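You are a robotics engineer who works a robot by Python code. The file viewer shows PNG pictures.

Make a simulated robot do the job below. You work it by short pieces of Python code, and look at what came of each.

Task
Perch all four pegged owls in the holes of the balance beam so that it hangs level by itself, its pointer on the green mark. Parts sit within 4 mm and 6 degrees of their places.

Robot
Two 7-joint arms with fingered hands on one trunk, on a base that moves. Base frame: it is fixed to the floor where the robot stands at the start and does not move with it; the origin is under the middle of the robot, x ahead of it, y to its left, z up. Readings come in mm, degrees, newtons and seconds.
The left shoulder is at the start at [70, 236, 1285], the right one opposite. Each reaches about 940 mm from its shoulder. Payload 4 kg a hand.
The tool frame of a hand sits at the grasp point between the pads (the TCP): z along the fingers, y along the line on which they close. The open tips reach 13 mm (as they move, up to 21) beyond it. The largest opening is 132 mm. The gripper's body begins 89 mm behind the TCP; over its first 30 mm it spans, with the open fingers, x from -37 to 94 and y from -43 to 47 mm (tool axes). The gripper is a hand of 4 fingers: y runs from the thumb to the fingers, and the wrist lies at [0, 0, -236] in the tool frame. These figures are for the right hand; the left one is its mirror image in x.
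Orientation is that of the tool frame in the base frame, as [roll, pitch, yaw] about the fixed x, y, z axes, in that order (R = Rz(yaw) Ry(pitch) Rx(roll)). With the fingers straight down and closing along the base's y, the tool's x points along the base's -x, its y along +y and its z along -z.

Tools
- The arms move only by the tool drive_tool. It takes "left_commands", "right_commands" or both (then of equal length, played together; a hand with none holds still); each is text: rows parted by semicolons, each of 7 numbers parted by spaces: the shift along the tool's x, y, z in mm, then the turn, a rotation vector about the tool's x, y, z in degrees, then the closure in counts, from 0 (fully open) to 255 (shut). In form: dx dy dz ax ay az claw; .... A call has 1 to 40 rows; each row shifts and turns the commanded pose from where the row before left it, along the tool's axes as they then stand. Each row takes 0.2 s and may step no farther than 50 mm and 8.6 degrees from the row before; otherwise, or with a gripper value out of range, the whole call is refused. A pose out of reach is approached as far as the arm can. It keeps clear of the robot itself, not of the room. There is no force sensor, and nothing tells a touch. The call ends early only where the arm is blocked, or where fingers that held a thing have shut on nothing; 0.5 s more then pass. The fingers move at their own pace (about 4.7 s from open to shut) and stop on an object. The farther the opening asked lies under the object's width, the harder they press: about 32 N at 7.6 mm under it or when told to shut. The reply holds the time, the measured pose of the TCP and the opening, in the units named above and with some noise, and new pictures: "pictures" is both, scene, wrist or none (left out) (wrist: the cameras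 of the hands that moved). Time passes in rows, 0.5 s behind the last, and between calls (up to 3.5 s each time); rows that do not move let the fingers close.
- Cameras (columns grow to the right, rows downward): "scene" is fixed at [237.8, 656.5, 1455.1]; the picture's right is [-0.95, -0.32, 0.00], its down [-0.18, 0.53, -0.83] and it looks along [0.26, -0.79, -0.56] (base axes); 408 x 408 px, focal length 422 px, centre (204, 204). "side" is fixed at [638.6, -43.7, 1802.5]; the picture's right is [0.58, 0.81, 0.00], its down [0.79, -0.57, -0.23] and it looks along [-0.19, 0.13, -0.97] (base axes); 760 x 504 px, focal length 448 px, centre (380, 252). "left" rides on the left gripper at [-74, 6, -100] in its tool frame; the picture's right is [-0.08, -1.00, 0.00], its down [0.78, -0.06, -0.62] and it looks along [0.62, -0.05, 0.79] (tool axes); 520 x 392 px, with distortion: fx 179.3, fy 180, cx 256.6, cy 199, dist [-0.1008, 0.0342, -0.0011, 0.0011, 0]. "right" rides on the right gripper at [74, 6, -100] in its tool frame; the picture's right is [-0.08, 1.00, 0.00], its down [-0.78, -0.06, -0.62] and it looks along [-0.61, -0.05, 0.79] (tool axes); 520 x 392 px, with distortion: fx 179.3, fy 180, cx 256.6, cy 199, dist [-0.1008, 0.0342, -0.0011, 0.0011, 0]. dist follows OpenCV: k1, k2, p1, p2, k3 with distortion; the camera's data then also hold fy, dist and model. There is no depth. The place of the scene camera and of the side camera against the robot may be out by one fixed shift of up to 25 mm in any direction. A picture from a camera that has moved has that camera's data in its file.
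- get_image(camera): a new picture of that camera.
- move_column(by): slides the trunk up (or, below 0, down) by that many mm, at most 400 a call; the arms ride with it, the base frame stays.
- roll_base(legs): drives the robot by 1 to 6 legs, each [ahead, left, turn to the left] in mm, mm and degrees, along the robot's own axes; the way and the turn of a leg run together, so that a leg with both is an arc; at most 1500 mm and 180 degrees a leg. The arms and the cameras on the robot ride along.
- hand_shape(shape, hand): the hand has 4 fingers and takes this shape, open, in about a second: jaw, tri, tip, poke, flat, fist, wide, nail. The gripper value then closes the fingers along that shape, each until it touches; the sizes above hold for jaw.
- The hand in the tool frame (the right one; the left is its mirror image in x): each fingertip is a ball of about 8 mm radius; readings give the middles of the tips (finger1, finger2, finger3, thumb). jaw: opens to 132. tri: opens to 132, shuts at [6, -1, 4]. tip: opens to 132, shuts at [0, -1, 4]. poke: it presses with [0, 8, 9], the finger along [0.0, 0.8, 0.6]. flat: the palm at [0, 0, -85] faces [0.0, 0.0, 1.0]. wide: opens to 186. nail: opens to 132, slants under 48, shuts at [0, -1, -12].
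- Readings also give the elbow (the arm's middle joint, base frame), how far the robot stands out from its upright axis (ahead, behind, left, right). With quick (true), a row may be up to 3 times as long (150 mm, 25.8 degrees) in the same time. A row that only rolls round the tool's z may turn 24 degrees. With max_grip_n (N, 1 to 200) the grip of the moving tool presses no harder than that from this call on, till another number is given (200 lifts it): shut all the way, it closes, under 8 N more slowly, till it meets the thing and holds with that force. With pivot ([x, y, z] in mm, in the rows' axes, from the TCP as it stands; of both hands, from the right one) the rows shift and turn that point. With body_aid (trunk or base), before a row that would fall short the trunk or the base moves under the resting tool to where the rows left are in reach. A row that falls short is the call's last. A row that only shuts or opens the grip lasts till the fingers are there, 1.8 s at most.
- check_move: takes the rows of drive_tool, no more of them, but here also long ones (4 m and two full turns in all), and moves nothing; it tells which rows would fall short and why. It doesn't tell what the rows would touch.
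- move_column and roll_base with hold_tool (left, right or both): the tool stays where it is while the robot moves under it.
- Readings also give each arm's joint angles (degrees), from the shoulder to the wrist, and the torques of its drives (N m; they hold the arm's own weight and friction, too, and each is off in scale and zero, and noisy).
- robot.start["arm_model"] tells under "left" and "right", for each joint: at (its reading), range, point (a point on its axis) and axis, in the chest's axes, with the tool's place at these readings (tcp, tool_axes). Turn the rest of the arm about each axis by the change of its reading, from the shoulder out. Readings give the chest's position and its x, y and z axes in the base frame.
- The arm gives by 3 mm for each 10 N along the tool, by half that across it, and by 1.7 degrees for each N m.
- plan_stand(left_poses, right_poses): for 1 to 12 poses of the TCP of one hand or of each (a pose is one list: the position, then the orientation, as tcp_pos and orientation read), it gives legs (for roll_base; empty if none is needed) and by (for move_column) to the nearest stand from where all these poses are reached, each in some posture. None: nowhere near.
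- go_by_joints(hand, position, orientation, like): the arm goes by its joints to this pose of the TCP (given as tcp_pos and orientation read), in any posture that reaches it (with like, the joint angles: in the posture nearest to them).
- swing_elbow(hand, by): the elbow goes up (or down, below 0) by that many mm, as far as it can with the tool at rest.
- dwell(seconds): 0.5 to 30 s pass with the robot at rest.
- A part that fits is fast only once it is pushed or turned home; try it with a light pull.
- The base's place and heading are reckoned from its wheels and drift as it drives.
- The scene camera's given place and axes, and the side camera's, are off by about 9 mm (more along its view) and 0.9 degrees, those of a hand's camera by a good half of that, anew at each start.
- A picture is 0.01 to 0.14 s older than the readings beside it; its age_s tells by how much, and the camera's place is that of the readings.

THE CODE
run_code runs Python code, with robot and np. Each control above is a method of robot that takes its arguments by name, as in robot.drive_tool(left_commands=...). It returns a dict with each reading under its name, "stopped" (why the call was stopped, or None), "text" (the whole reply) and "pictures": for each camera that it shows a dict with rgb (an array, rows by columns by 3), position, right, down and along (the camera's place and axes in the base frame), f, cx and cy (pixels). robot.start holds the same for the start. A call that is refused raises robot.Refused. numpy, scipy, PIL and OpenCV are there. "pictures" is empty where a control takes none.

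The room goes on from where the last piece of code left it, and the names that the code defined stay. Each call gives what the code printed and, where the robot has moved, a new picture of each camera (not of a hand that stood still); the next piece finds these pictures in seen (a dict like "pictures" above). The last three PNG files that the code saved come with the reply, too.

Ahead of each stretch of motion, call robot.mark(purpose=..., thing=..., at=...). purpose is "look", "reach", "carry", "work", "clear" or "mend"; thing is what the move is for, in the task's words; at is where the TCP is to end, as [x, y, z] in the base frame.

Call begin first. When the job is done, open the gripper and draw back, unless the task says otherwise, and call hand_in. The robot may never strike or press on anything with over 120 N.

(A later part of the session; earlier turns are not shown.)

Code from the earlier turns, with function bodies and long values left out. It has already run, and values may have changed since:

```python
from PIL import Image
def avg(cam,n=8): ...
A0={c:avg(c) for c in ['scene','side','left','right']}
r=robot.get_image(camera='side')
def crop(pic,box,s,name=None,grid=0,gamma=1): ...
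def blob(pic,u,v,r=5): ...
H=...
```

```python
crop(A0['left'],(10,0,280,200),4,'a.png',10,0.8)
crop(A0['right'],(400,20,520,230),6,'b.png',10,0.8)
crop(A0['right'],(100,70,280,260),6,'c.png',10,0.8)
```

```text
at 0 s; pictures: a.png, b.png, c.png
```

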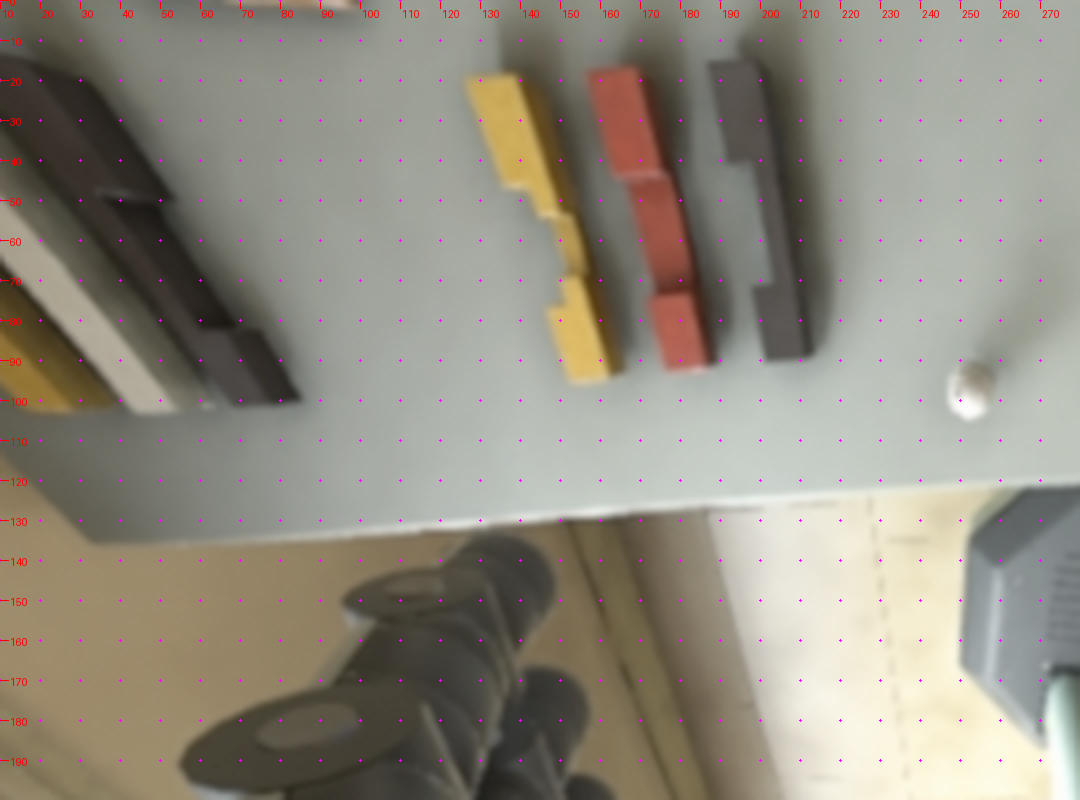

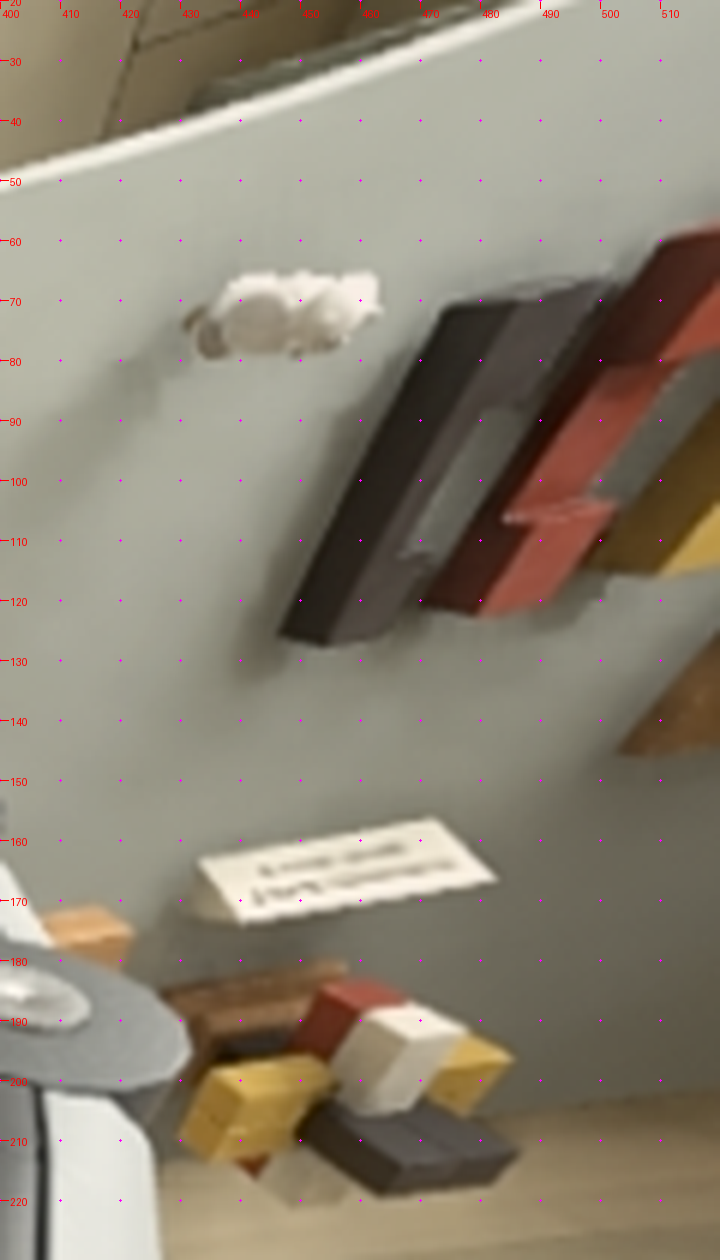

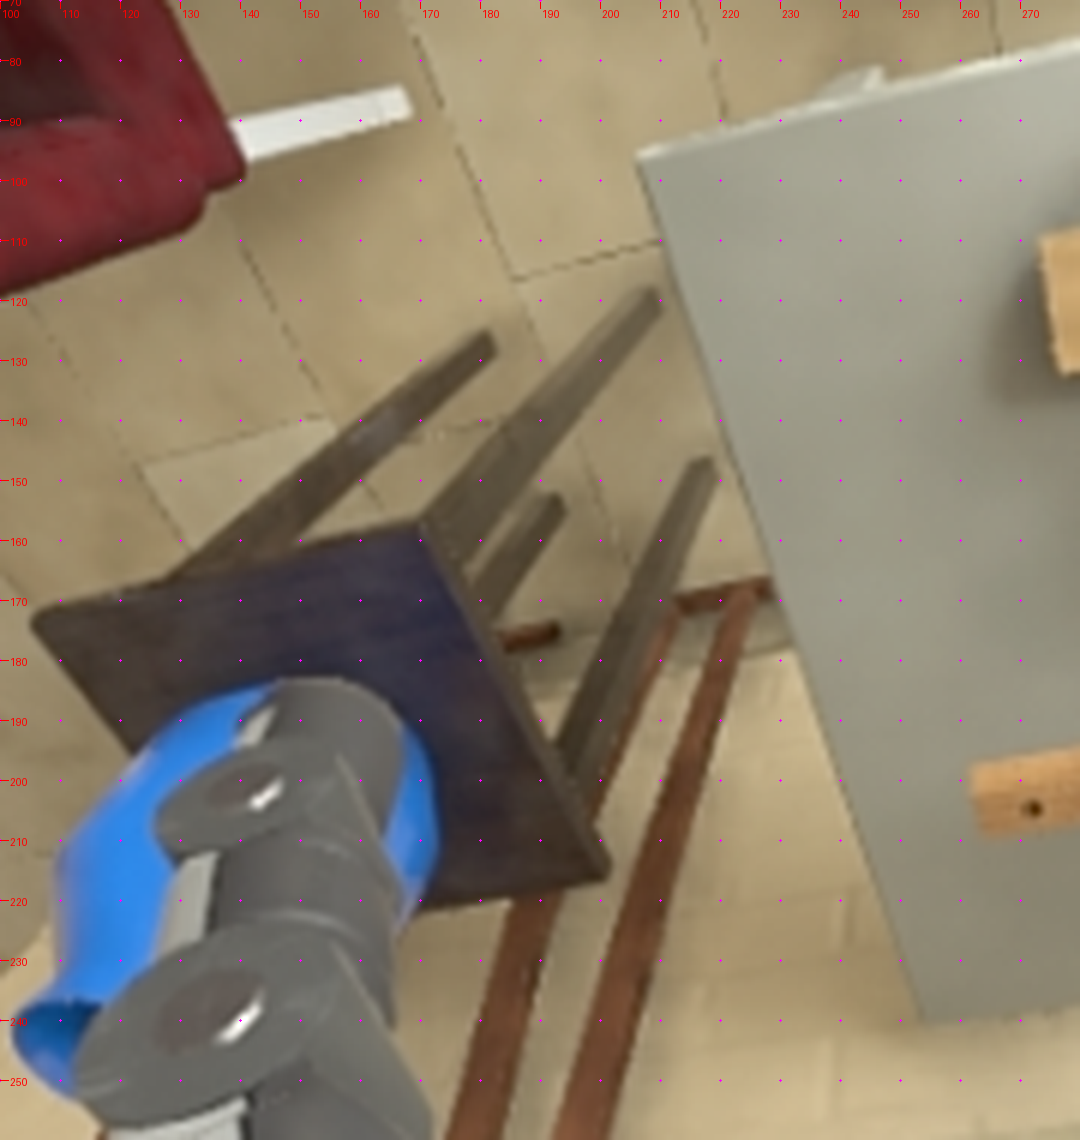

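```python
from scipy.spatial.transform import Rotation as Rot
from scipy.optimize import least_squares
np.set_printoptions(precision=2,suppress=True,linewidth=150)
COR={c:np.zeros(6) for c in ['scene','side','left','right']}
for c in A0: A0[c]['cam']=c
def campose(p,cor=None):
    if '_R' not in p:
        R=np.array([p['right'],p['down'],p['along']]).T
        U,_,Vt=np.linalg.svd(R); p['_R']=U@Vt
    R=p['_R']
    c=COR[p['cam']] if cor is None else cor
    return np.array(p['position'])+R@c[:3], R@Rot.from_rotvec(np.radians(c[3:6])).as_matrix()
def proj(p,X,cor=None):
    t,R=campose(p,cor); q=(np.asarray(X,float)-t)@R
    x,y=q[...,0]/q[...,2],q[...,1]/q[...,2]
    if 'dist' in p:
        k1,k2,p1,p2,k3=p['dist']; r2=x*x+y*y; d=1+k1*r2+k2*r2**2+k3*r2**3
        x,y=x*d+2*p1*x*y+p2*(r2+2*x*x), y*d+p1*(r2+2*y*y)+2*p2*x*y
    return np.stack([p['cx']+p['f']*x,p['cy']+p.get('fy',p['f'])*y],-1)
def ray(p,uv):
    t,R=campose(p); xd,yd=(uv[0]-p['cx'])/p['f'],(uv[1]-p['cy'])/p.get('fy',p['f']); x,y=xd,yd
    if 'dist' in p:
        k1,k2,p1,p2,k3=p['dist']
        for i in range(40):
            r2=x*x+y*y; d=1+k1*r2+k2*r2**2
            x,y=(xd-2*p1*x*y-p2*(r2+2*x*x))/d,(yd-p1*(r2+2*y*y)-2*p2*x*y)/d
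    d=R@np.array([x,y,1]); return t,d/np.linalg.norm(d)
def onz(p,uv,z):
    t,d=ray(p,uv); return t+d*(z-t[2])/d[2]
def tri(obs):
    A=np.zeros((3,3));b=np.zeros(3)
    for p,uv in obs:
        t,d=ray(p,uv); M=np.eye(3)-np.outer(d,d); A+=M;b+=M@t
    X=np.linalg.solve(A,b)
    s=least_squares(lambda X:np.concatenate([proj(p,X)-np.array(uv[:2]) for p,uv in obs]),X)
    return s.x,s.fun
def RM(o): return Rot.from_euler('xyz',o,degrees=True).as_matrix()
def tips(r,h): return np.array(r[h+'_tcp_pos'])+np.array(r[h+'_fingertips'])@RM(r[h+'_orientation']).T
S=robot.start
for c in A0:
    for h in ['left','right']:
        print(c,h,proj(A0[c],tips(S,h)).round(1).tolist())
OBS=[] # (pic,name,uv,sigma)
for c in H:
    for k,uv in H[c].items(): OBS.append((A0[c],k,uv,0.25 if c!='scene' else 0.35))
man={'side':{'rA':(294.2,317.5),'rB':(311.8,337.4),'rC':(414.5,242.3),'rD':(396.7,224.3),'tA':(216,347.7),'kA':(474.2,163.2),'kB':(514.6,201.3),'yA':(510,130.2),'yB':(550.8,167.6),'reA':(492.2,146.7),'reB':(533,184),
  'eA':(330.3,428.8),'eB':(340.3,440.8),'eC':(512.3,272.2),'eD':(502.4,262.2),'cA':(549.6,247.6),'cB':(584.6,213),'cC':(599.4,213),'cD':(561.6,250)},
 'scene':{'rA':(220,221),'rB':(196.6,218),'rC':(163.6,311.3),'rD':(194,314.8),'tA':(255,196),'tB':(54,175.7),'eC':(40,288.5),'eD':(55,290)},
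 'left':{'rA':(429.8,87.6),'rB':(447.4,54.6),'rC':(301.2,62.6),'rD':(299.6,91.8),'kA':(201.3,90.3),'kB':(186.6,15.5),'yA':(152.3,95.8),'yB':(126,19),'reA':(176.6,92.8),'reB':(156.4,17.5)},
 'right':{'rA':(273.1,109.4),'rB':(276.7,132.8),'rC':(386.4,111.2),'rD':(391,87.6),'tA':(206,95.2),'tB':(253.7,240.5),'eB':(263.7,209.2),'cA':(432.8,163.2),'cB':(472.6,156.3),'cC':(483.2,166.6),'cD':(440.3,174)}}
for c in man:
    for k,uv in man[c].items(): OBS.append((A0[c],k,uv,0.6))
names=sorted({o[1] for o in OBS})
for n in names:
    o=[(p,uv) for p,k,uv,s in OBS if k==n]
    if len(o)>1: X,e=tri(o); print(n,X,e)
```

```text
scene left [[127.3, 217.2], [147.3, 221.5], [166.8, 224.6], [193.7, 158.4]]
scene right [[240.3, 73.1], [228.6, 72.2], [216.9, 71.1], [247.4, 52.4]]
side left [[501.4, 98.7], [491.4, 87.9], [482.3, 77.2], [413.7, 140.5]]
side right [[243.4, 255.7], [252.1, 269.7], [261.6, 283.6], [152.8, 336.5]]
left left [[144.1, 152.4], [154.2, 182.6], [161.5, 206.9], [356.1, 194.9]]
left right [[2418.2, 335.3], [4223.5, 255.2], [8742.3, -92.7], [15555.8, 644.3]]
right left [[9607.9, -1017.5], [17849.3, -2737.3], [37617.5, -7291.8], [2705.9, -305.9]]
right right [[372.3, 154.2], [361.3, 183.6], [353.6, 207.9], [159.5, 197.2]]
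b1 [ 697.65 -162.42  939.03] [-0.43  0.48  0.98 -0.35]
b2 [686.05 -63.88 934.49] [-0.69  1.14  1.84 -0.82]
b3 [665.59  93.84 948.49] [ 0.83  0.3   0.91 -0.04]
b4 [650.13 216.93 946.77] [0.86 0.27 0.8  0.  ]
cA [673.04 418.4  785.62] [-0.16  3.96  3.34 -2.88]
cB [659.75 544.5  778.31] [ 0.18  4.93  2.98 -3.33]
cC [678.96 548.77 818.63] [ 0.18  5.04  2.94 -3.41]
cD [691.04 416.41 830.31] [-0.17  3.81  3.2  -2.76]
eB [ 714.81 -187.68  935.88] [-0.35  0.35  0.79 -0.27]
eC [658.32 261.17 945.82] [0.96 0.27 0.83 0.02]
eD [631.5  257.42 947.38] [0.8  0.24 0.7  0.01]
kA [430.95 365.1  901.96] [3.06 1.61 1.25 2.48]
kB [542.79 382.63 894.61] [ 1.   -0.1   0.6   0.23]
r1 [493.22 -96.63 842.28] [ 1.07  3.59 -2.09  2.27  2.41  4.5   2.4  -1.25]
r2 [484.25 -23.04 840.28] [ 0.79  4.25 -1.85  2.04  2.29  4.29  3.01 -1.18]
r3 [475.49  45.31 838.74] [ 0.37  4.85 -2.23  2.02  2.38  4.29  3.53 -1.31]
r4 [467.72 109.3  836.89] [ 0.12  5.41 -2.17  1.85  2.33  4.02  3.86 -1.29]
rA [ 470.63 -145.35  841.67] [ 0.85  3.43 -2.    2.26  1.79  5.29  1.98 -0.06]
rB [ 527.75 -136.5   843.02] [ 1.57  3.24 -1.77  2.48  2.53  4.38  2.16 -0.92]
rC [489.95 159.17 835.89] [ 0.55  5.24 -2.1   2.5   3.83  3.93  4.49 -0.8 ]
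rD [433.58 149.55 835.66] [-0.14  5.89 -2.92  2.69  4.06  3.91  4.34 -2.  ]
reA [433.21 395.91 951.56] [2.49 0.77 1.22 1.46]
reB [535.26 430.09 906.29] [-0.89  0.3  -0.61 -0.05]
tA [ 420.05 -313.32  831.75] [ 0.43  0.76 -1.6  -0.73 -0.15 -2.25]
tB [1014.77 -246.45  817.19] [0.91 1.21 0.06 2.28]
yA [ 441.41  401.44 1029.94] [ 0. -0.  0.  0.]
yB [528.84 483.88 902.09] [-2.17  1.52 -1.83  0.43]
at 0 s; pictures: none, as the robot has not moved
```

```python
KN=[] # known points (pic,X,uv,sigma)
tl,tr=tips(S,'left'),tips(S,'right')
for X,uv in zip(tl,[(129.8,203.8),(150.3,207.8),(171.9,211.8),(200.0,144)]): KN.append((A0['scene'],X,uv,2.5))
for X,uv in zip(tr,[(236,245),(245,258.7),(254.5,273)]): KN.append((A0['side'],X,uv,2.5))
KN.append((A0['side'],tl[3],(409.5,130),2.5))
PLANES={'rack':['r1','r2','r3','r4','rA','rB','rC','rD'],'table':['tA','tB'],'blk':['kA','kB','yA','yB','reA','reB'],'beam':['b1','b2','b3','b4','eA','eB','eC','eD'],'ct':['cC','cD'],'cb':['cA','cB']}
PT={}
def BA(verbose=True):
    global PT,ZP
    names=sorted({o[1] for o in OBS})
    pl={n:k for k in PLANES for n in PLANES[k]}
    z0={'rack':840,'table':820,'blk':845,'beam':940,'ct':850,'cb':820}
    cams=list(COR)
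    x0=[COR[c] for c in cams]+[[z0.get(k,840) for k in PLANES]]
    for n in names:
        o=[(p,uv) for p,k,uv,s in OBS if k==n]
        x0.append(PT[n] if n in PT else (onz(o[0][0],o[0][1],z0[pl[n]]) if n in pl else tri(o)[0]))
    x0=np.concatenate(x0); npl=len(PLANES)
    def un(x):
        return {c:x[6*i:6*i+6] for i,c in enumerate(cams)},dict(zip(PLANES,x[24:24+npl])),dict(zip(names,x[24+npl:].reshape(-1,3)))
    def f(x):
        C,Z,X=un(x); r=[]
        for p,k,uv,s in OBS: r.append((proj(p,X[k],C[p['cam']])-np.array(uv[:2]))/s)
        for p,Xk,uv,s in KN: r.append((proj(p,Xk,C[p['cam']])-np.array(uv))/s)
        for n in names:
            if n in pl: r.append([(X[n][2]-Z[pl[n]])/(0.3 if pl[n]!='beam' else 1)])
        for c in cams:
            r.append(C[c]/(np.array([14,14,16,.7,.7,.7]) if c in('scene','side') else np.array([3,3,4,.4,.4,.4])))
        return np.concatenate(r)
    s=least_squares(f,x0,loss='soft_l1',f_scale=2)
    C,Z,X=un(s.x); COR.update(C); PT=X; ZP=Z
    cov=np.linalg.inv(s.jac.T@s.jac); sd=np.sqrt(np.diag(cov)); Cs,Zs,Xs=un(sd)
    if verbose:
        print('cost',s.cost)
        for c in C: print(c,C[c],Cs[c])
        print({k:round(v,1) for k,v in Z.items()})
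        for n in names: print(n,X[n],Xs[n],[(p['cam'],(proj(p,X[n])-np.array(uv[:2])).round(1).tolist()) for p,k,uv,s_ in OBS if k==n])
        for p,Xk,uv,s_ in KN: print(p['cam'],proj(p,Xk)-np.array(uv))
BA()
```

```text
cost 19.993210797712617
scene [-4.01 12.17 14.05 -0.4  -0.31  0.35] [2.84 2.34 5.57 0.22 0.25 0.26]
side [10.11  9.33  9.37 -0.39 -0.27 -0.15] [4.11 4.42 4.51 0.34 0.29 0.23]
left [ 2.21  0.37  2.95 -0.11 -0.08 -0.26] [2.35 2.34 2.63 0.32 0.21 0.23]
right [-1.14  1.43 -6.07  0.    0.18  0.13] [2.12 2.35 2.61 0.27 0.25 0.22]
{'rack': np.float64(823.7), 'table': np.float64(795.6), 'blk': np.float64(827.0), 'beam': np.float64(924.6), 'ct': np.float64(841.0), 'cb': np.float64(798.1)}
b1 [ 712.5  -163.63  924.91] [2.82 2.51 2.91] [('side', [0.0, 0.0]), ('right', [-0.0, -0.1])]
b2 [699.38 -63.4  924.38] [2.61 2.12 2.95] [('side', [0.0, -0.1]), ('right', [-0.1, 0.1])]
b3 [678.45  92.88 924.69] [2.41 1.98 2.82] [('side', [0.0, 0.0]), ('scene', [0.1, 0.0])]
b4 [662.24 216.77 924.47] [2.38 2.25 2.75] [('side', [0.0, -0.0]), ('scene', [0.0, -0.0])]
cA [678.52 409.41 798.14] [3.24 4.16 6.08] [('side', [-0.1, 0.1]), ('right', [0.2, 0.0])]
cB [662.46 529.28 798.15] [3.33 5.   6.08] [('side', [0.1, -0.0]), ('right', [-0.1, -0.1])]
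cC [680.75 531.12 841.03] [3.31 4.92 5.72] [('side', [-0.1, -0.1]), ('right', [0.0, 0.2])]
cD [696.34 408.36 841.05] [3.2  4.07 5.71] [('side', [0.1, -0.1]), ('right', [-0.2, -0.1])]
eA [ 702.18 -192.08  924.57] [2.98 2.83 2.96] [('side', [-0.0, -0.0])]
eB [ 729.39 -189.04  924.38] [3.1  2.8  2.94] [('side', [-0.2, -0.0]), ('right', [0.2, 0.3])]
eC [670.25 261.27 924.35] [2.61 2.54 2.84] [('side', [0.1, -0.1]), ('scene', [0.1, -0.1])]
eD [643.43 257.34 924.83] [2.46 2.48 2.83] [('side', [-0.1, 0.1]), ('scene', [0.0, 0.2])]
kA [422.82 385.75 826.97] [2.66 3.66 6.7 ] [('side', [0.0, -0.1]), ('left', [0.1, -0.0])]
kB [549.18 402.77 826.97] [2.55 3.81 6.69] [('side', [0.2, -0.1]), ('left', [0.1, 0.0])]
r1 [499.1  -97.84 823.76] [2.29 2.28 3.59] [('side', [-0.0, -0.1]), ('scene', [-0.1, 0.0]), ('left', [-0.0, -0.1]), ('right', [-0.1, -0.2])]
r2 [489.44 -22.29 823.71] [2.18 2.04 3.58] [('side', [0.0, 0.0]), ('scene', [0.2, -0.2]), ('left', [-0.1, -0.1]), ('right', [-0.0, -0.0])]
r3 [480.16  47.67 823.72] [2.11 1.94 3.57] [('side', [-0.0, 0.1]), ('scene', [-0.2, -0.0]), ('left', [-0.0, 0.1]), ('right', [0.0, -0.0])]
r4 [471.75 112.89 823.69] [2.07 1.97 3.57] [('side', [-0.0, 0.1]), ('scene', [-0.0, -0.2]), ('left', [-0.1, 0.1]), ('right', [0.0, 0.0])]
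rA [ 476.76 -147.18  823.68] [2.45 2.6  3.59] [('side', [-0.2, -0.1]), ('scene', [-0.1, -0.4]), ('left', [-0.3, 0.6]), ('right', [0.2, 1.6])]
rB [ 534.04 -139.25  823.73] [2.48 2.59 3.59] [('side', [0.0, -0.1]), ('scene', [0.2, 0.1]), ('left', [0.1, -0.3]), ('right', [-0.1, -0.5])]
rC [493.75 162.82 823.7 ] [2.15 2.2  3.58] [('side', [0.4, -0.2]), ('scene', [0.0, 0.4]), ('left', [1.6, 0.1]), ('right', [0.3, 0.1])]
rD [436.88 154.17 823.75] [2.12 2.19 3.58] [('side', [0.0, 0.0]), ('scene', [-0.4, 0.9]), ('left', [1.5, 0.3]), ('right', [0.1, -0.1])]
reA [414.57 445.21 826.97] [2.8  4.23 6.7 ] [('side', [-0.1, -0.1]), ('left', [-0.0, -0.1])]
reB [541.66 462.34 826.98] [2.63 4.41 6.7 ] [('side', [-0.1, 0.3]), ('left', [-0.2, 0.1])]
tA [ 427.52 -324.15  795.56] [2.95 3.98 5.03] [('side', [-0.0, -0.2]), ('scene', [0.1, 0.1]), ('right', [-0.1, 0.3])]
tB [1030.76 -247.6   795.57] [7.07 4.8  5.04] [('scene', [0.0, 0.1]), ('right', [-0.0, 0.1])]
yA [405.63 505.61 826.97] [2.96 4.85 6.7 ] [('side', [-0.2, -0.2]), ('left', [-0.0, -0.3])]
yB [534.25 521.52 826.98] [2.73 5.06 6.7 ] [('side', [-0.2, 0.2]), ('left', [-0.2, 0.1])]
scene [ 1.23 -0.26]
scene [ 1.45 -0.15]
scene [-0.03 -1.27]
scene [-1.57  1.03]
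side [-0.18  0.22]
side [-0.47  0.73]
side [-0.37  0.52]
side [ 0.26 -0.66]
at 0 s; pictures: none, as the robot has not moved
```

```python
def sheet(items,name,cols):
    ims=[crop(p,(int(u)-w,int(v)-w,int(u)+w,int(v)+w),s,None,g) for p,u,v,w,s,g in items]
    W=max(i.width for i in ims);Hh=max(i.height for i in ims)
    o=Image.new('RGB',(W*cols,Hh*(-(-len(ims)//cols))))
    for i,im in enumerate(ims): o.paste(im,(i%cols*W,i//cols*Hh))
    o.save(name)
sheet([(A0['scene'],u,v,24,12,5) for u,v in [(182,365),(225,266),(236,245),(162,234)]],'a.png',2)
sheet([(A0['side'],u,v,24,12,5) for u,v in [(431,187),(342,247),(315,262),(357,340)]],'b.png',2)
sheet([(A0['right'],u,v,24,12,5) for u,v in [(447,72),(345,79),(317,79),(301,150)]],'c.png',2)
```

```text
at 0 s; pictures: a.png, b.png, c.png
```

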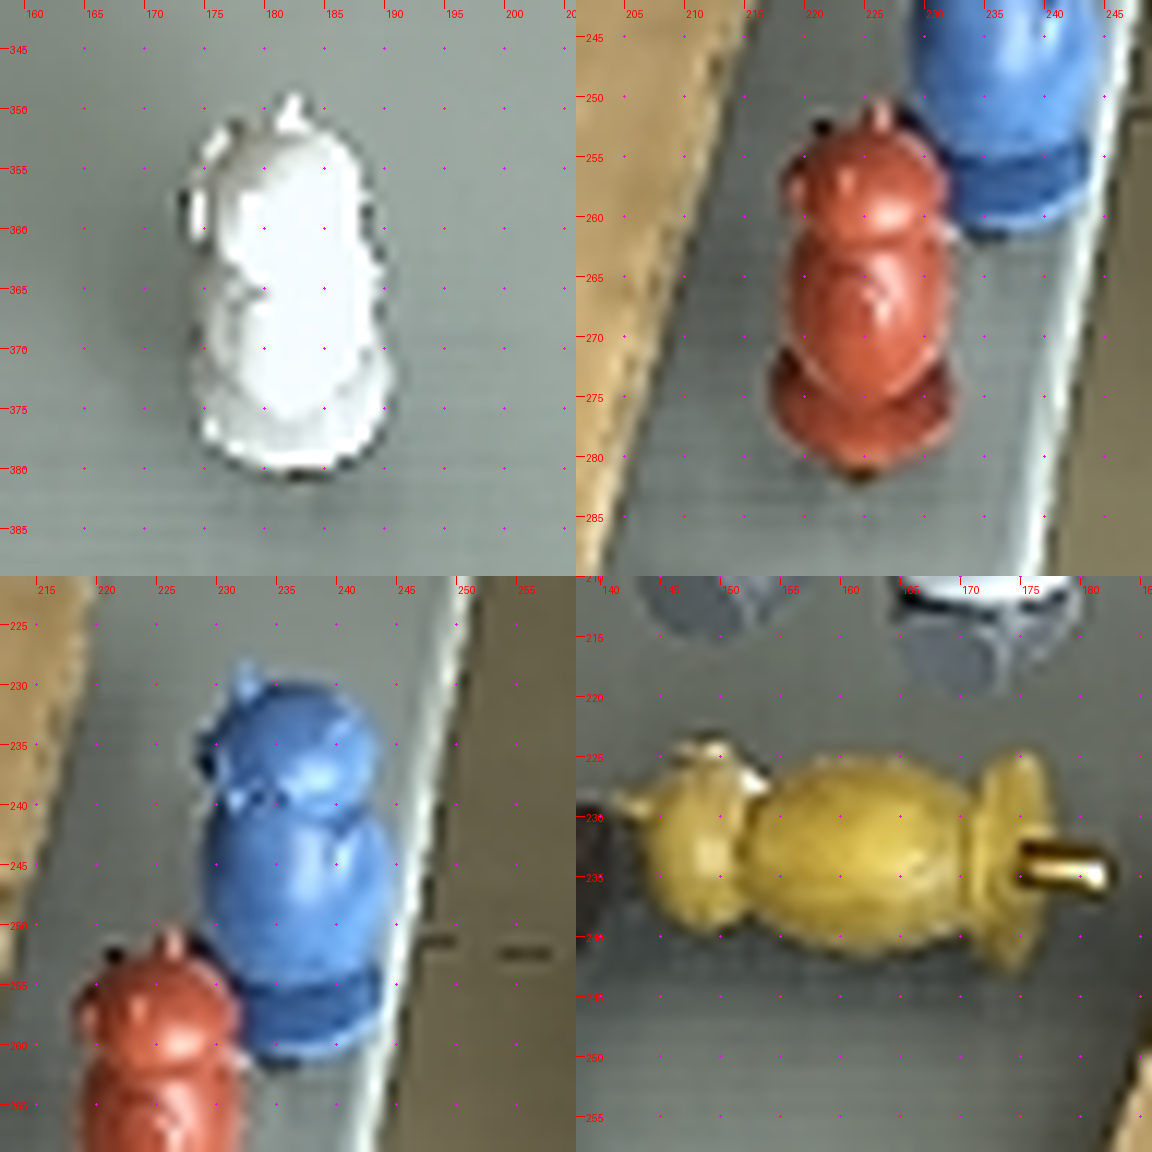

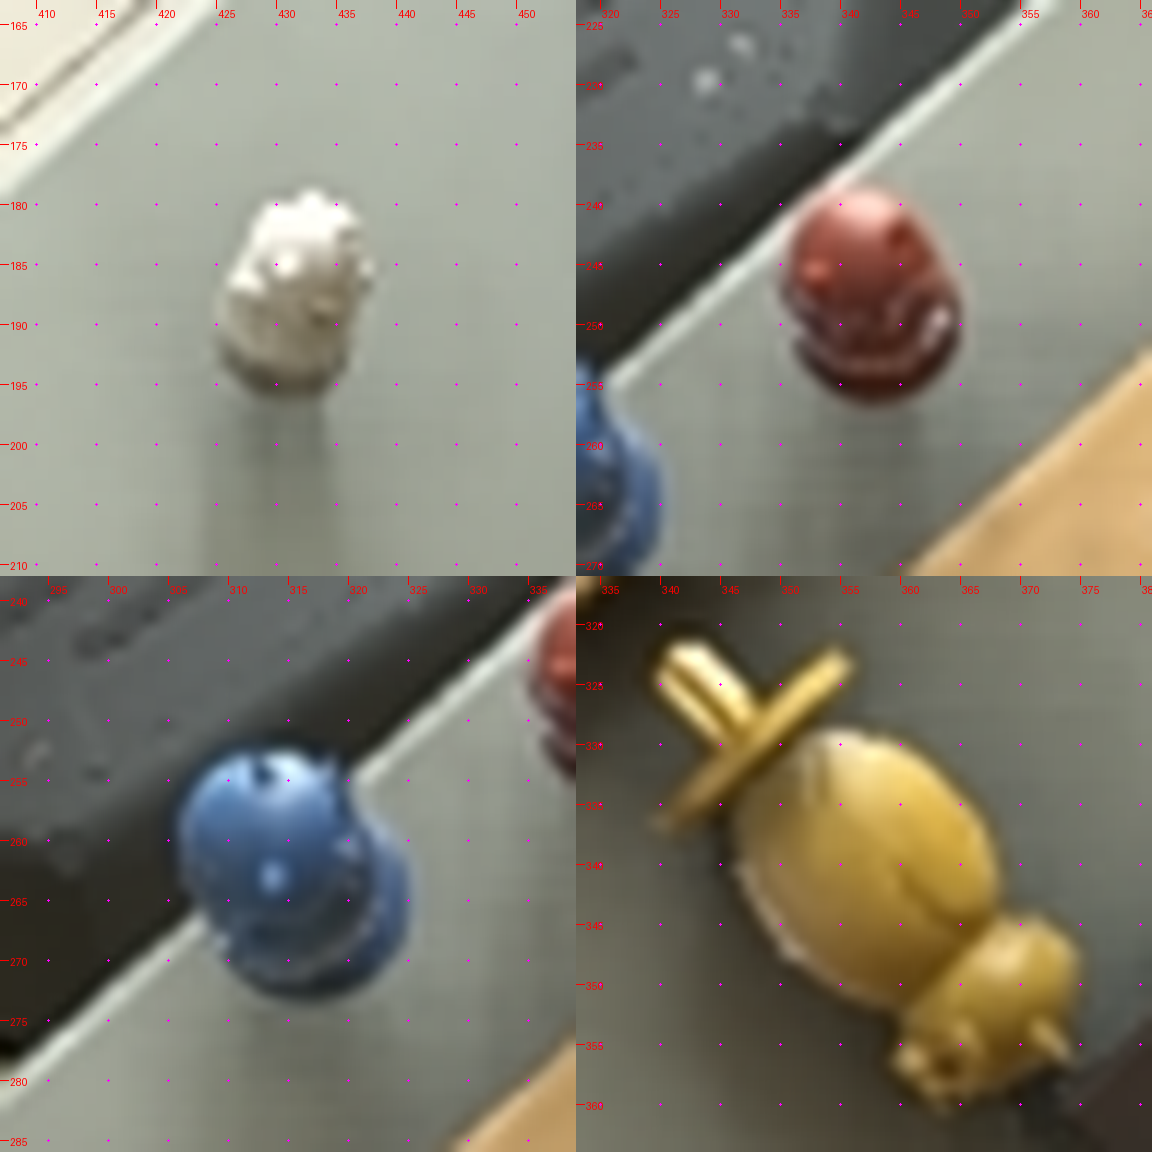

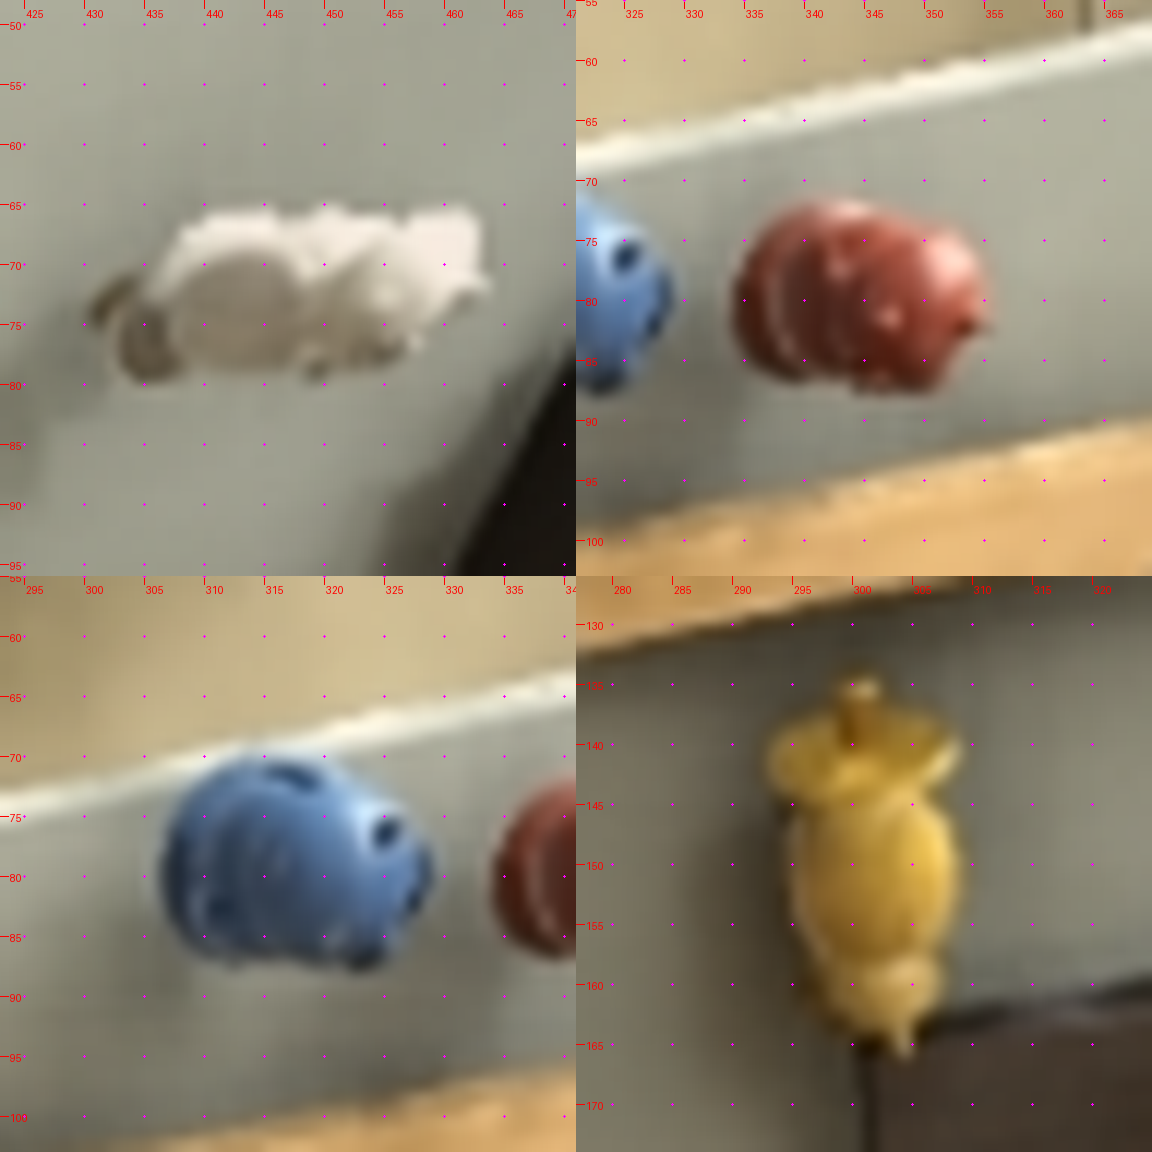

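```python
sc,sd_,le,ri=A0['scene'],A0['side'],A0['left'],A0['right']
def T(name,*o):
    X,e=tri(o); print(name,X,e.round(1)); return X
def depth(p,X):
    t,R=campose(p); return ((X-t)@R)[2]
wh=T('white head',(sc,(181.8,357.7)),(sd_,(432.2,184.2)),(ri,(455,72)),(le,(252.3,99)))
wf=T('white flange',(sc,(182.4,373)),(sd_,(430.8,190.2)),(ri,(440,73)),(le,(253.3,96.5)))
rh=T('red head',(sc,(225.7,257.8)),(sd_,(341.5,244.2)),(ri,(348.3,80.5)),(le,(356,111.3)))
rf=T('red flange',(sc,(224.7,275.2)),(sd_,(342.9,249.8)),(ri,(341.5,79.5)),(le,(351,109)))
bh=T('blue head',(sc,(236.3,236)),(sd_,(313,259.7)),(ri,(321.5,80)),(le,(384.5,118.5)))
bf=T('blue flange',(sc,(235,255.3)),(sd_,(316.5,264.7)),(ri,(315,79)),(le,(375,114.5)))
yh=T('yellow head',(sc,(148.7,232.5)),(sd_,(367.5,351.5)),(ri,(302,159.5)))
yb=T('yellow body',(sc,(161.5,233.3)),(sd_,(357.2,340.5)),(ri,(301.5,151)))
yf=T('yellow flange',(sc,(174.3,233.8)),(sd_,(347.6,329.8)),(ri,(301,141)),(le,(424.7,29.5)))
yp=T('yellow peg',(sc,(181.5,234.6)),(sd_,(341,322.7)),(ri,(300.6,135.4)),(le,(417.6,45)))
print(yh-yp,np.linalg.norm(yh-yp),np.linalg.norm(yb-yp),np.linalg.norm(yf-yp))
for n,X,a,b in [('w',wf,16.4,11.8),('r',rf,15.5,14.3),('b',bf,17.5,17),('y',yf,18.7,21)]:
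    print(n,a*depth(sc,X)/sc['f'],b*depth(sd_,X)/sd_['f'])
```

```text
white head [415.48 266.38 854.57] [ 0.2  0.   0.2  0.4  0.1  0.4 -0.1  0.4]
white flange [415.73 267.16 816.1 ] [ 0.2 -0.4  0.1  0.5 -0.3 -0.2 -1.1  0.2]
red head [413.56  24.37 861.56] [-0.2  0.9  0.2  0.5  0.5  0.3  1.   1.2]
red flange [413.66  23.3  817.77] [ 0.4 -1.1  0.2 -0.1 -0.6 -0.  -1.4 -0.6]
blue head [408.59 -42.52 870.89] [ 0.2  0.2  0.7  0.1 -0.3  0.3  0.3  0.8]
blue flange [408.85 -43.43 819.46] [ 0.7 -1.2  0.4  0.2 -0.5 -0.1 -1.3 -0.7]
yellow head [627.26 -59.75 815.46] [ 0.4 -0.1  0.3  0.1 -0.  -0. ]
yellow body [596.14 -64.2  817.88] [ 0.2 -0.3  0.5  0.2 -0.1 -0.5]
yellow flange [565.7  -68.24 820.31] [-0.1 -0.1  0.3  0.2 -0.1  0.1  0.   0.3]
yellow peg [545.66 -70.33 820.75] [ 0.9  0.   0.8  0.1  0.  -1.   0.4 -0.4]
[81.6  10.58 -5.29] 82.45214131722953 50.92973697662947 20.157347821758886
w 27.08932420410155 27.190537670567792
r 32.56498830733561 31.92329357978596
b 38.84199060715745 37.60031320143497
y 44.212295305069624 44.90516302528807
at 0 s; pictures: none, as the robot has not moved
```

```python
r=robot.get_image(camera='side'); print(r.keys())
c0=(PT['eA']+PT['eB']+PT['eC']+PT['eD'])/4
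ub=PT['b4']-PT['b1']; ub[2]=0; ub/=np.linalg.norm(ub); nb=np.array([ub[1],-ub[0],0])
def B(X): return np.array([(X-c0)@ub,(X-c0)@nb,X[2]])
print(c0,ub,np.degrees(np.arctan2(nb[1],nb[0])))
for k in ['b1','b2','b3','b4','eA','eB','eC','eD']: print(k,B(PT[k]))
def onplane(p,uv,n=0):
    t,d=ray(p,uv); return t+d*(n-(t-c0)@nb)/(d@nb)
for n,uv in [('hanger base',(100,212.3)),('pivot',(95.3,183.2)),('pointer tip',(88.3,141.5)),('stopL base',(93,273.5)),('stopR base',(119,230))]:
    print(n,B(onplane(sc,uv)))
print(B(T('sign top L',(sc,(67.5,142.3)),(sd_,(468.7,324.8)))))
print(B(T('sign top R',(sc,(93.6,117.5)),(sd_,(414.6,377.8)))))
print(B(T('sign bot R',(sc,(97.3,137.5)),(sd_,(412.2,375.5)))))
print(B(T('base corner L',(sc,(114.2,281.5)),(sd_,(433.5,302.8)))))
print(B(T('base corner R',(sc,(142,229.2)),(sd_,(372.3,360)))))
print('beam bottom',B(onplane(sc,(58,300.2),-13.6)))
print('table edge',[onz(sd_,uv,798) for uv in [(290,283),(356,225),(450,138.5)]])
crop(sc,(60,0,300,160),5,'a.png',20,0.7)
crop(sd_,(0,160,280,370),4,'b.png',20,0.7)
print(robot.check_move(right_commands="0 0 100 0 0 0 0"))
```

```text
dict_keys(['stopped', 'text', 'taken', 'pictures'])
[686.31  34.37 924.53] [-0.13  0.99  0.  ] 7.525635159744896
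b1 [-199.73    0.03  924.91]
b2 [-98.64   0.15 924.38]
b3 [ 59.03  -0.13 924.69]
b4 [183.98   0.03 924.47]
eA [-226.58  -13.93  924.57]
eB [-227.13   13.45  924.38]
eC [227.04  13.79 924.35]
eD [226.66 -13.31 924.83]
hanger base [  2.49   0.   926.6 ]
pivot [  0.4   -0.   996.93]
pointer tip [  -1.27   -0.   1088.37]
stopL base [ 78.7   -0.   822.51]
stopR base [-74.16  -0.   821.53]
sign top L [ 689.3    91.36 1113.08] [-0.6  0.  -0.5 -0.2]
[  56.11   10.43 1113.08]
sign top R [ 703.72  -19.93 1113.42] [-0.6  0.  -0.5 -0.2]
[ -56.11   10.15 1113.42]
sign bot R [ 702.26  -19.6  1070.72] [-0.5  0.  -0.4 -0.1]
[ -55.6     8.75 1070.72]
base corner L [625.27 115.78 818.02] [-0.2  0.  -0.2 -0.1]
[ 88.7  -49.85 818.02]
base corner R [646.8  -61.97 818.93] [-0.1  0.  -0.1 -0. ]
[-90.34 -51.79 818.93]
beam bottom [226.79 -13.6  901.08]
table edge [array([ 402.8 , -115.52,  798.  ]), array([377.91,  82.  , 798.  ]), array([331.72, 390.59, 798.  ])]
{'stopped': None, 'text': 'every row is in reach\nright fingertips at the last pose, as now bent (base frame): [[423.0, -114.0, 1123.0], [446.0, -114.0, 1123.0], [469.0, -114.0, 1123.0], [446.0, -263.0, 1124.0]]', 'every row is in reach': '', 'right fingertips at the last pose, as now bent (base frame)': [[423.0, -114.0, 1123.0], [446.0, -114.0, 1123.0], [469.0, -114.0, 1123.0], [446.0, -263.0, 1124.0]], 'pictures': {}}
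at 0 s; pictures: scene, side, a.png, b.png
```

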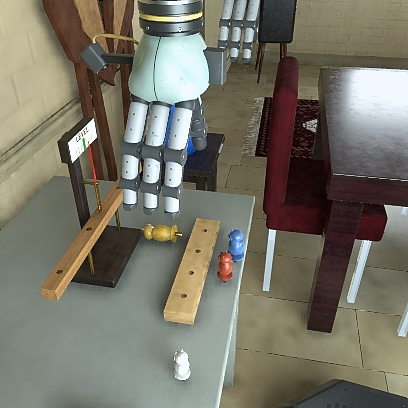

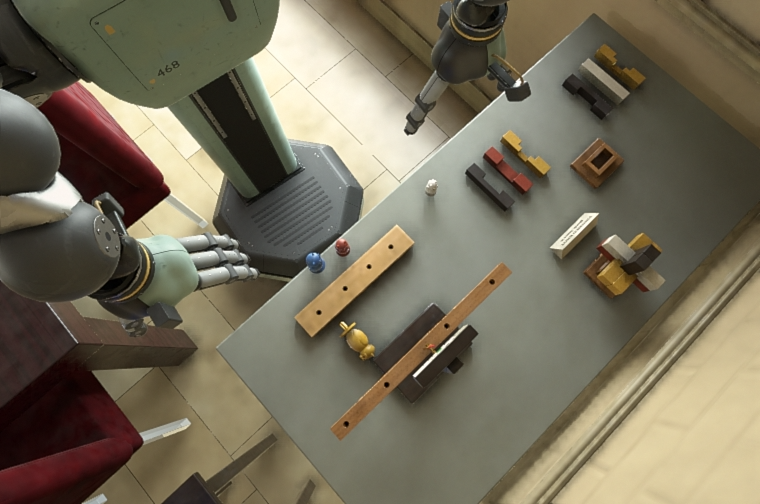

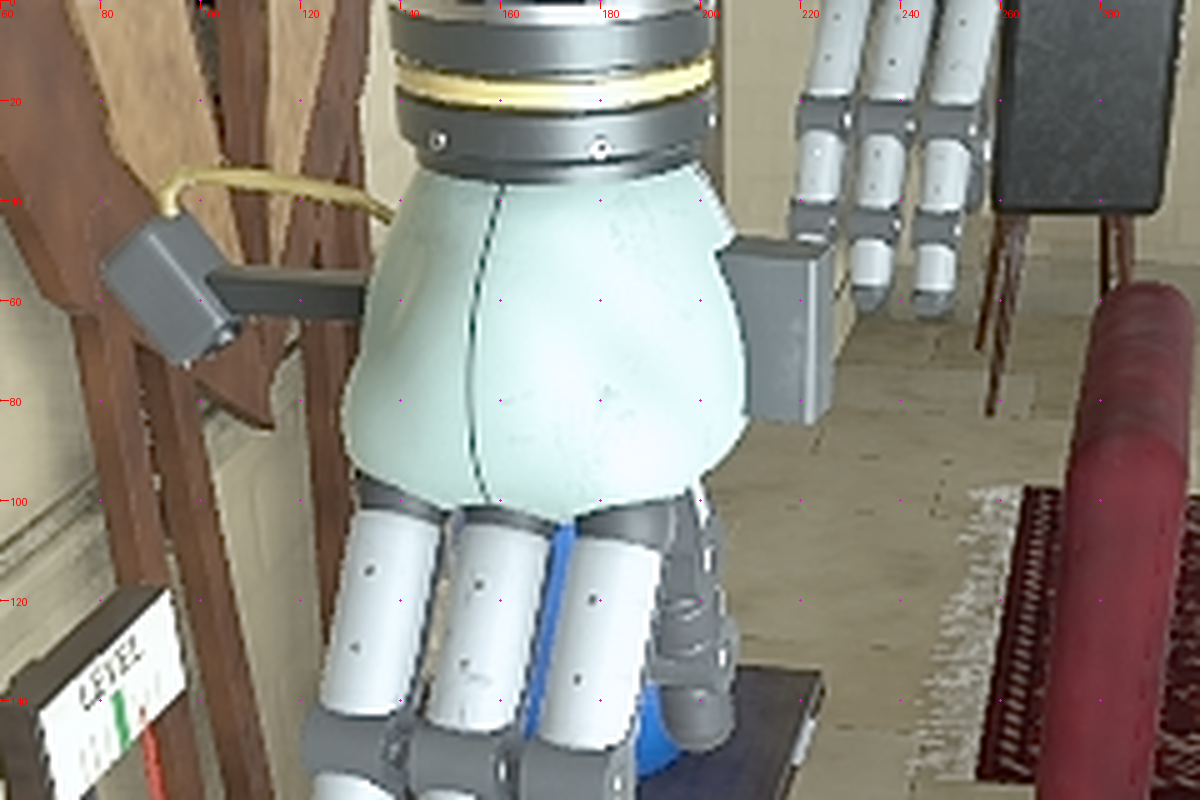

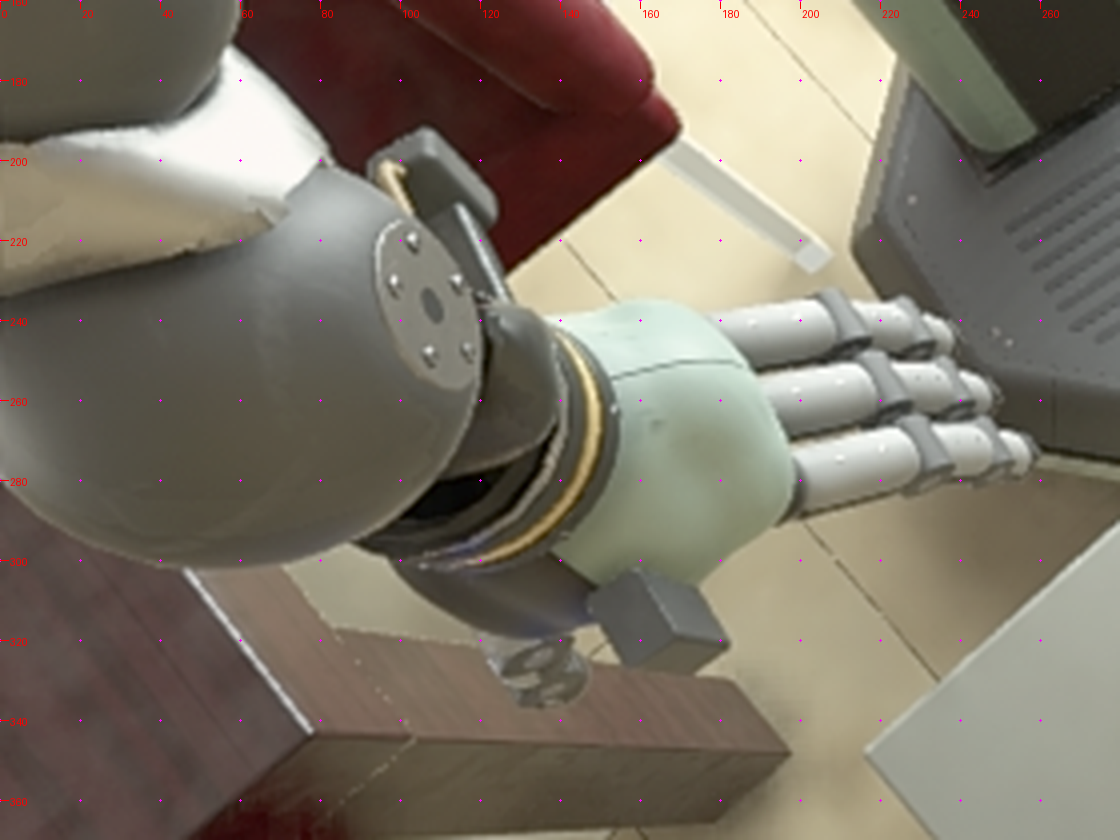

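```python
from scipy.interpolate import CubicSpline, PchipInterpolator
from scipy.spatial.transform import Slerp
def TR(t,psi):
    t,psi=np.radians([t,psi]); z=np.array([np.sin(t)*np.cos(psi),np.sin(t)*np.sin(psi),-np.cos(t)]); y=np.array([-np.sin(psi),np.cos(psi),0]); return np.array([np.cross(y,z),y,z]).T
def eul(R): return Rot.from_matrix(R).as_euler('xyz',degrees=True)
CMD={'p':np.array(S['right_tcp_pos'],float),'R':RM(S['right_orientation']),'c':0}
def cnt(w): return int(round(255*(1-w/132.)))
def plan(wps,c=None,v=35,w=6,start=None,cfrac=(0,1),rr=0.35,minrows=1):
    """wps: list of (p,R); corners rounded; eased speed."""
    st=start or CMD
    Ps=[st['p']]+[np.array(p,float) for p,R in wps]; Rs=[st['R']]+[R for p,R in wps]
    L=[max(np.linalg.norm(Ps[i+1]-Ps[i])/v,np.degrees(Rot.from_matrix(Rs[i].T@Rs[i+1]).magnitude())/w,1e-3) for i in range(len(wps))]
    U=np.r_[0,np.cumsum(L)]; sl=Slerp(U,Rot.from_matrix(Rs)); Ps=np.array(Ps)
    lin=lambda u: np.array([np.interp(u,U,Ps[:,k]) for k in range(3)])
    def pos(u):
        for i in range(1,len(U)-1):
            h=rr*min(L[i-1],L[i])
            if abs(u-U[i])<h:
                s=(u-U[i]+h)/(2*h); return (1-s)**2*lin(U[i]-h)+2*s*(1-s)*Ps[i]+s*s*lin(U[i]+h)
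        return lin(u)
    n=max(minrows,int(np.ceil(U[-1]+min(2.5,U[-1]*.6))))
    sp=np.minimum(1,np.minimum(np.arange(n)+.7,n-.3-np.arange(n))/3.); us=np.minimum(np.cumsum(sp)/sp.sum()*U[-1],U[-1])
    c1=st['c'] if c is None else c
    rows=[];p,R=st['p'],st['R'];poses=[]
    for i,u in enumerate(us):
        p2,R2=pos(u),sl(u).as_matrix()
        cc=st['c']+(c1-st['c'])*np.clip(((i+1)/n-cfrac[0])/(cfrac[1]-cfrac[0]),0,1)
        rows.append(list(R.T@(p2-p))+list(Rot.from_matrix(R.T@R2).as_rotvec(degrees=True))+[round(cc)]); p,R=p2,R2; poses.append((p,R))
    return rows,{'p':p,'R':R,'c':c1},poses
def txt(rows): return '; '.join(' '.join('%.3f'%x for x in r[:6])+' %d'%r[6] for r in rows)
def chk(wps):
    rows=[];p,R=CMD['p'],CMD['R']
    for p2,R2 in wps:
        p2=np.array(p2,float); rows.append(list(R.T@(p2-p))+list(Rot.from_matrix(R.T@R2).as_rotvec(degrees=True))+[CMD['c']]); p,R=p2,R2
    print(robot.check_move(right_commands=txt(rows))['text'])
LOG=[]
def go(wps,c=None,grip=None,extra=0,**k):
    global last
    rows,end,_=plan(wps,c,**k); rows+=[[0]*6+[end['c']]]*extra
    assert len(rows)<=40,len(rows)
    kw={} if grip is None else {'max_grip_n':grip}
    r=robot.drive_tool(right_commands=txt(rows),**kw); CMD.update(end); last=r; LOG.append((dict(CMD),r)); show(r,len(rows)); return r
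def show(r,n=0):
    print('rows',n,'t',r['clock'],'stop',r['stopped'],'tcp',r['right_tcp_pos'],'cmd',CMD['p'],'dR',Rot.from_matrix(RM(r['right_orientation'])@CMD['R'].T).as_rotvec(degrees=True),'w',r['right_width'])
    print('  tips',r['right_fingertips'],'\n  q',r['right_joint angles'],'tau',r['right_joint torques'],'elbow',r['right_elbow'],'chest',r['chest position'])
Wc=np.array([415.6,266.8,836])
for psi in (15,30,45):
    R=TR(30,psi); R1=TR(30,25)
    print(psi); chk([(Wc-90*R[:,2],R),(Wc-8*R[:,2],R),(Wc+[0,0,100],R),(PT['b1']+[0,0,70],R1),(PT['b1']+[0,0,20],R1)])
import itertools
D=np.array([-199.73,-98.64,59.03,183.98])
def perms(m,n=4):
    o=sorted((abs(D@np.array([m[i] for i in p])),''.join('WRBY'[i] for i in p),D@np.array([m[i] for i in p])) for p in itertools.permutations(range(4)))
    return [(b,round(c/sum(m),1)) for a,b,c in o[:n]]
sz=np.array([27.1,32.2,38.2,44.6])
for e,p in [(3,0),(3,.3),(3,.6),(3,1),(3,1.5),(2,0),(2.5,0)]: print(e,p,perms((sz/sz[0])**e+p))
print(perms([1,2,3,4]),perms([2,3,5,8]),perms([3,5,8,13]),perms([1,2,3,5]))
```

```text
15
right hand would fall short: row 1, 2, 3, 4, 5 (row 1: joint 2, 5 at its end (1 is at the shoulder); short by 462.0 mm and 29.0 degrees; another posture of the arm reaches the last pose; with body_aid the robot looks for a place from which the rows are in reach)
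right fingertips at the last pose, as now bent (base frame): [[664.0, -104.0, 931.0], [682.0, -96.0, 943.0], [700.0, -87.0, 954.0], [745.0, -231.0, 944.0]]
30
right hand would fall short: row 1, 2, 3, 4, 5 (row 1: joint 2, 5 at its end (1 is at the shoulder); short by 441.0 mm and 35.0 degrees; another posture of the arm reaches the last pose; with body_aid the robot looks for a place from which the rows are in reach)
right fingertips at the last pose, as now bent (base frame): [[664.0, -104.0, 931.0], [682.0, -96.0, 943.0], [700.0, -88.0, 954.0], [745.0, -231.0, 944.0]]
45
right hand would fall short: row 1, 2, 3, 4, 5 (row 1: joint 2, 5 at its end (1 is at the shoulder); short by 422.0 mm and 43.0 degrees; another posture of the arm reaches the last pose; with body_aid the robot looks for a place from which the rows are in reach)
right fingertips at the last pose, as now bent (base frame): [[664.0, -104.0, 931.0], [682.0, -96.0, 943.0], [700.0, -87.0, 954.0], [745.0, -231.0, 944.0]]
3 0 [('WYRB', np.float64(-2.5)), ('BWYR', np.float64(-8.7)), ('WBYR', np.float64(9.6)), ('BRWY', np.float64(15.5))]
3 0.3 [('WYRB', np.float64(-3.7)), ('WBYR', np.float64(7.1)), ('BWYR', np.float64(-9.2)), ('BRWY', np.float64(12.4))]
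3 0.6 [('WYRB', np.float64(-4.7)), ('WBYR', np.float64(5.1)), ('BWYR', np.float64(-9.7)), ('BRWY', np.float64(9.8))]
3 1 [('WBYR', np.float64(2.9)), ('WYRB', np.float64(-5.8)), ('BRWY', np.float64(7.1)), ('BWYR', np.float64(-10.2))]
3 1.5 [('WBYR', np.float64(0.8)), ('BRWY', np.float64(4.5)), ('WYRB', np.float64(-6.8)), ('BWYR', np.float64(-10.6))]
2 0 [('WYRB', np.float64(-2.5)), ('BRWY', np.float64(3.0)), ('WBYR', np.float64(3.4)), ('BWYR', np.float64(-10.7))]
2.5 0 [('WYRB', np.float64(-2.1)), ('WBYR', np.float64(6.7)), ('BRWY', np.float64(9.0)), ('BWYR', np.float64(-9.7))]
[('BRWY', np.float64(-0.2)), ('WYBR', np.float64(-4.9)), ('WYRB', np.float64(7.6)), ('BWYR', np.float64(-9.4))] [('WYRB', np.float64(-5.1)), ('WBYR', np.float64(7.3)), ('BWYR', np.float64(-9.5)), ('RBYW', np.float64(-14.0))] [('WYRB', np.float64(-3.9)), ('BWYR', np.float64(-7.1)), ('WBYR', np.float64(10.3)), ('RBYW', np.float64(-16.2))] [('WYRB', np.float64(-2.1)), ('BWYR', np.float64(-3.2)), ('WYBR', np.float64(-13.4)), ('WBYR', np.float64(15.2))]
at 0 s; pictures: scene, side
```

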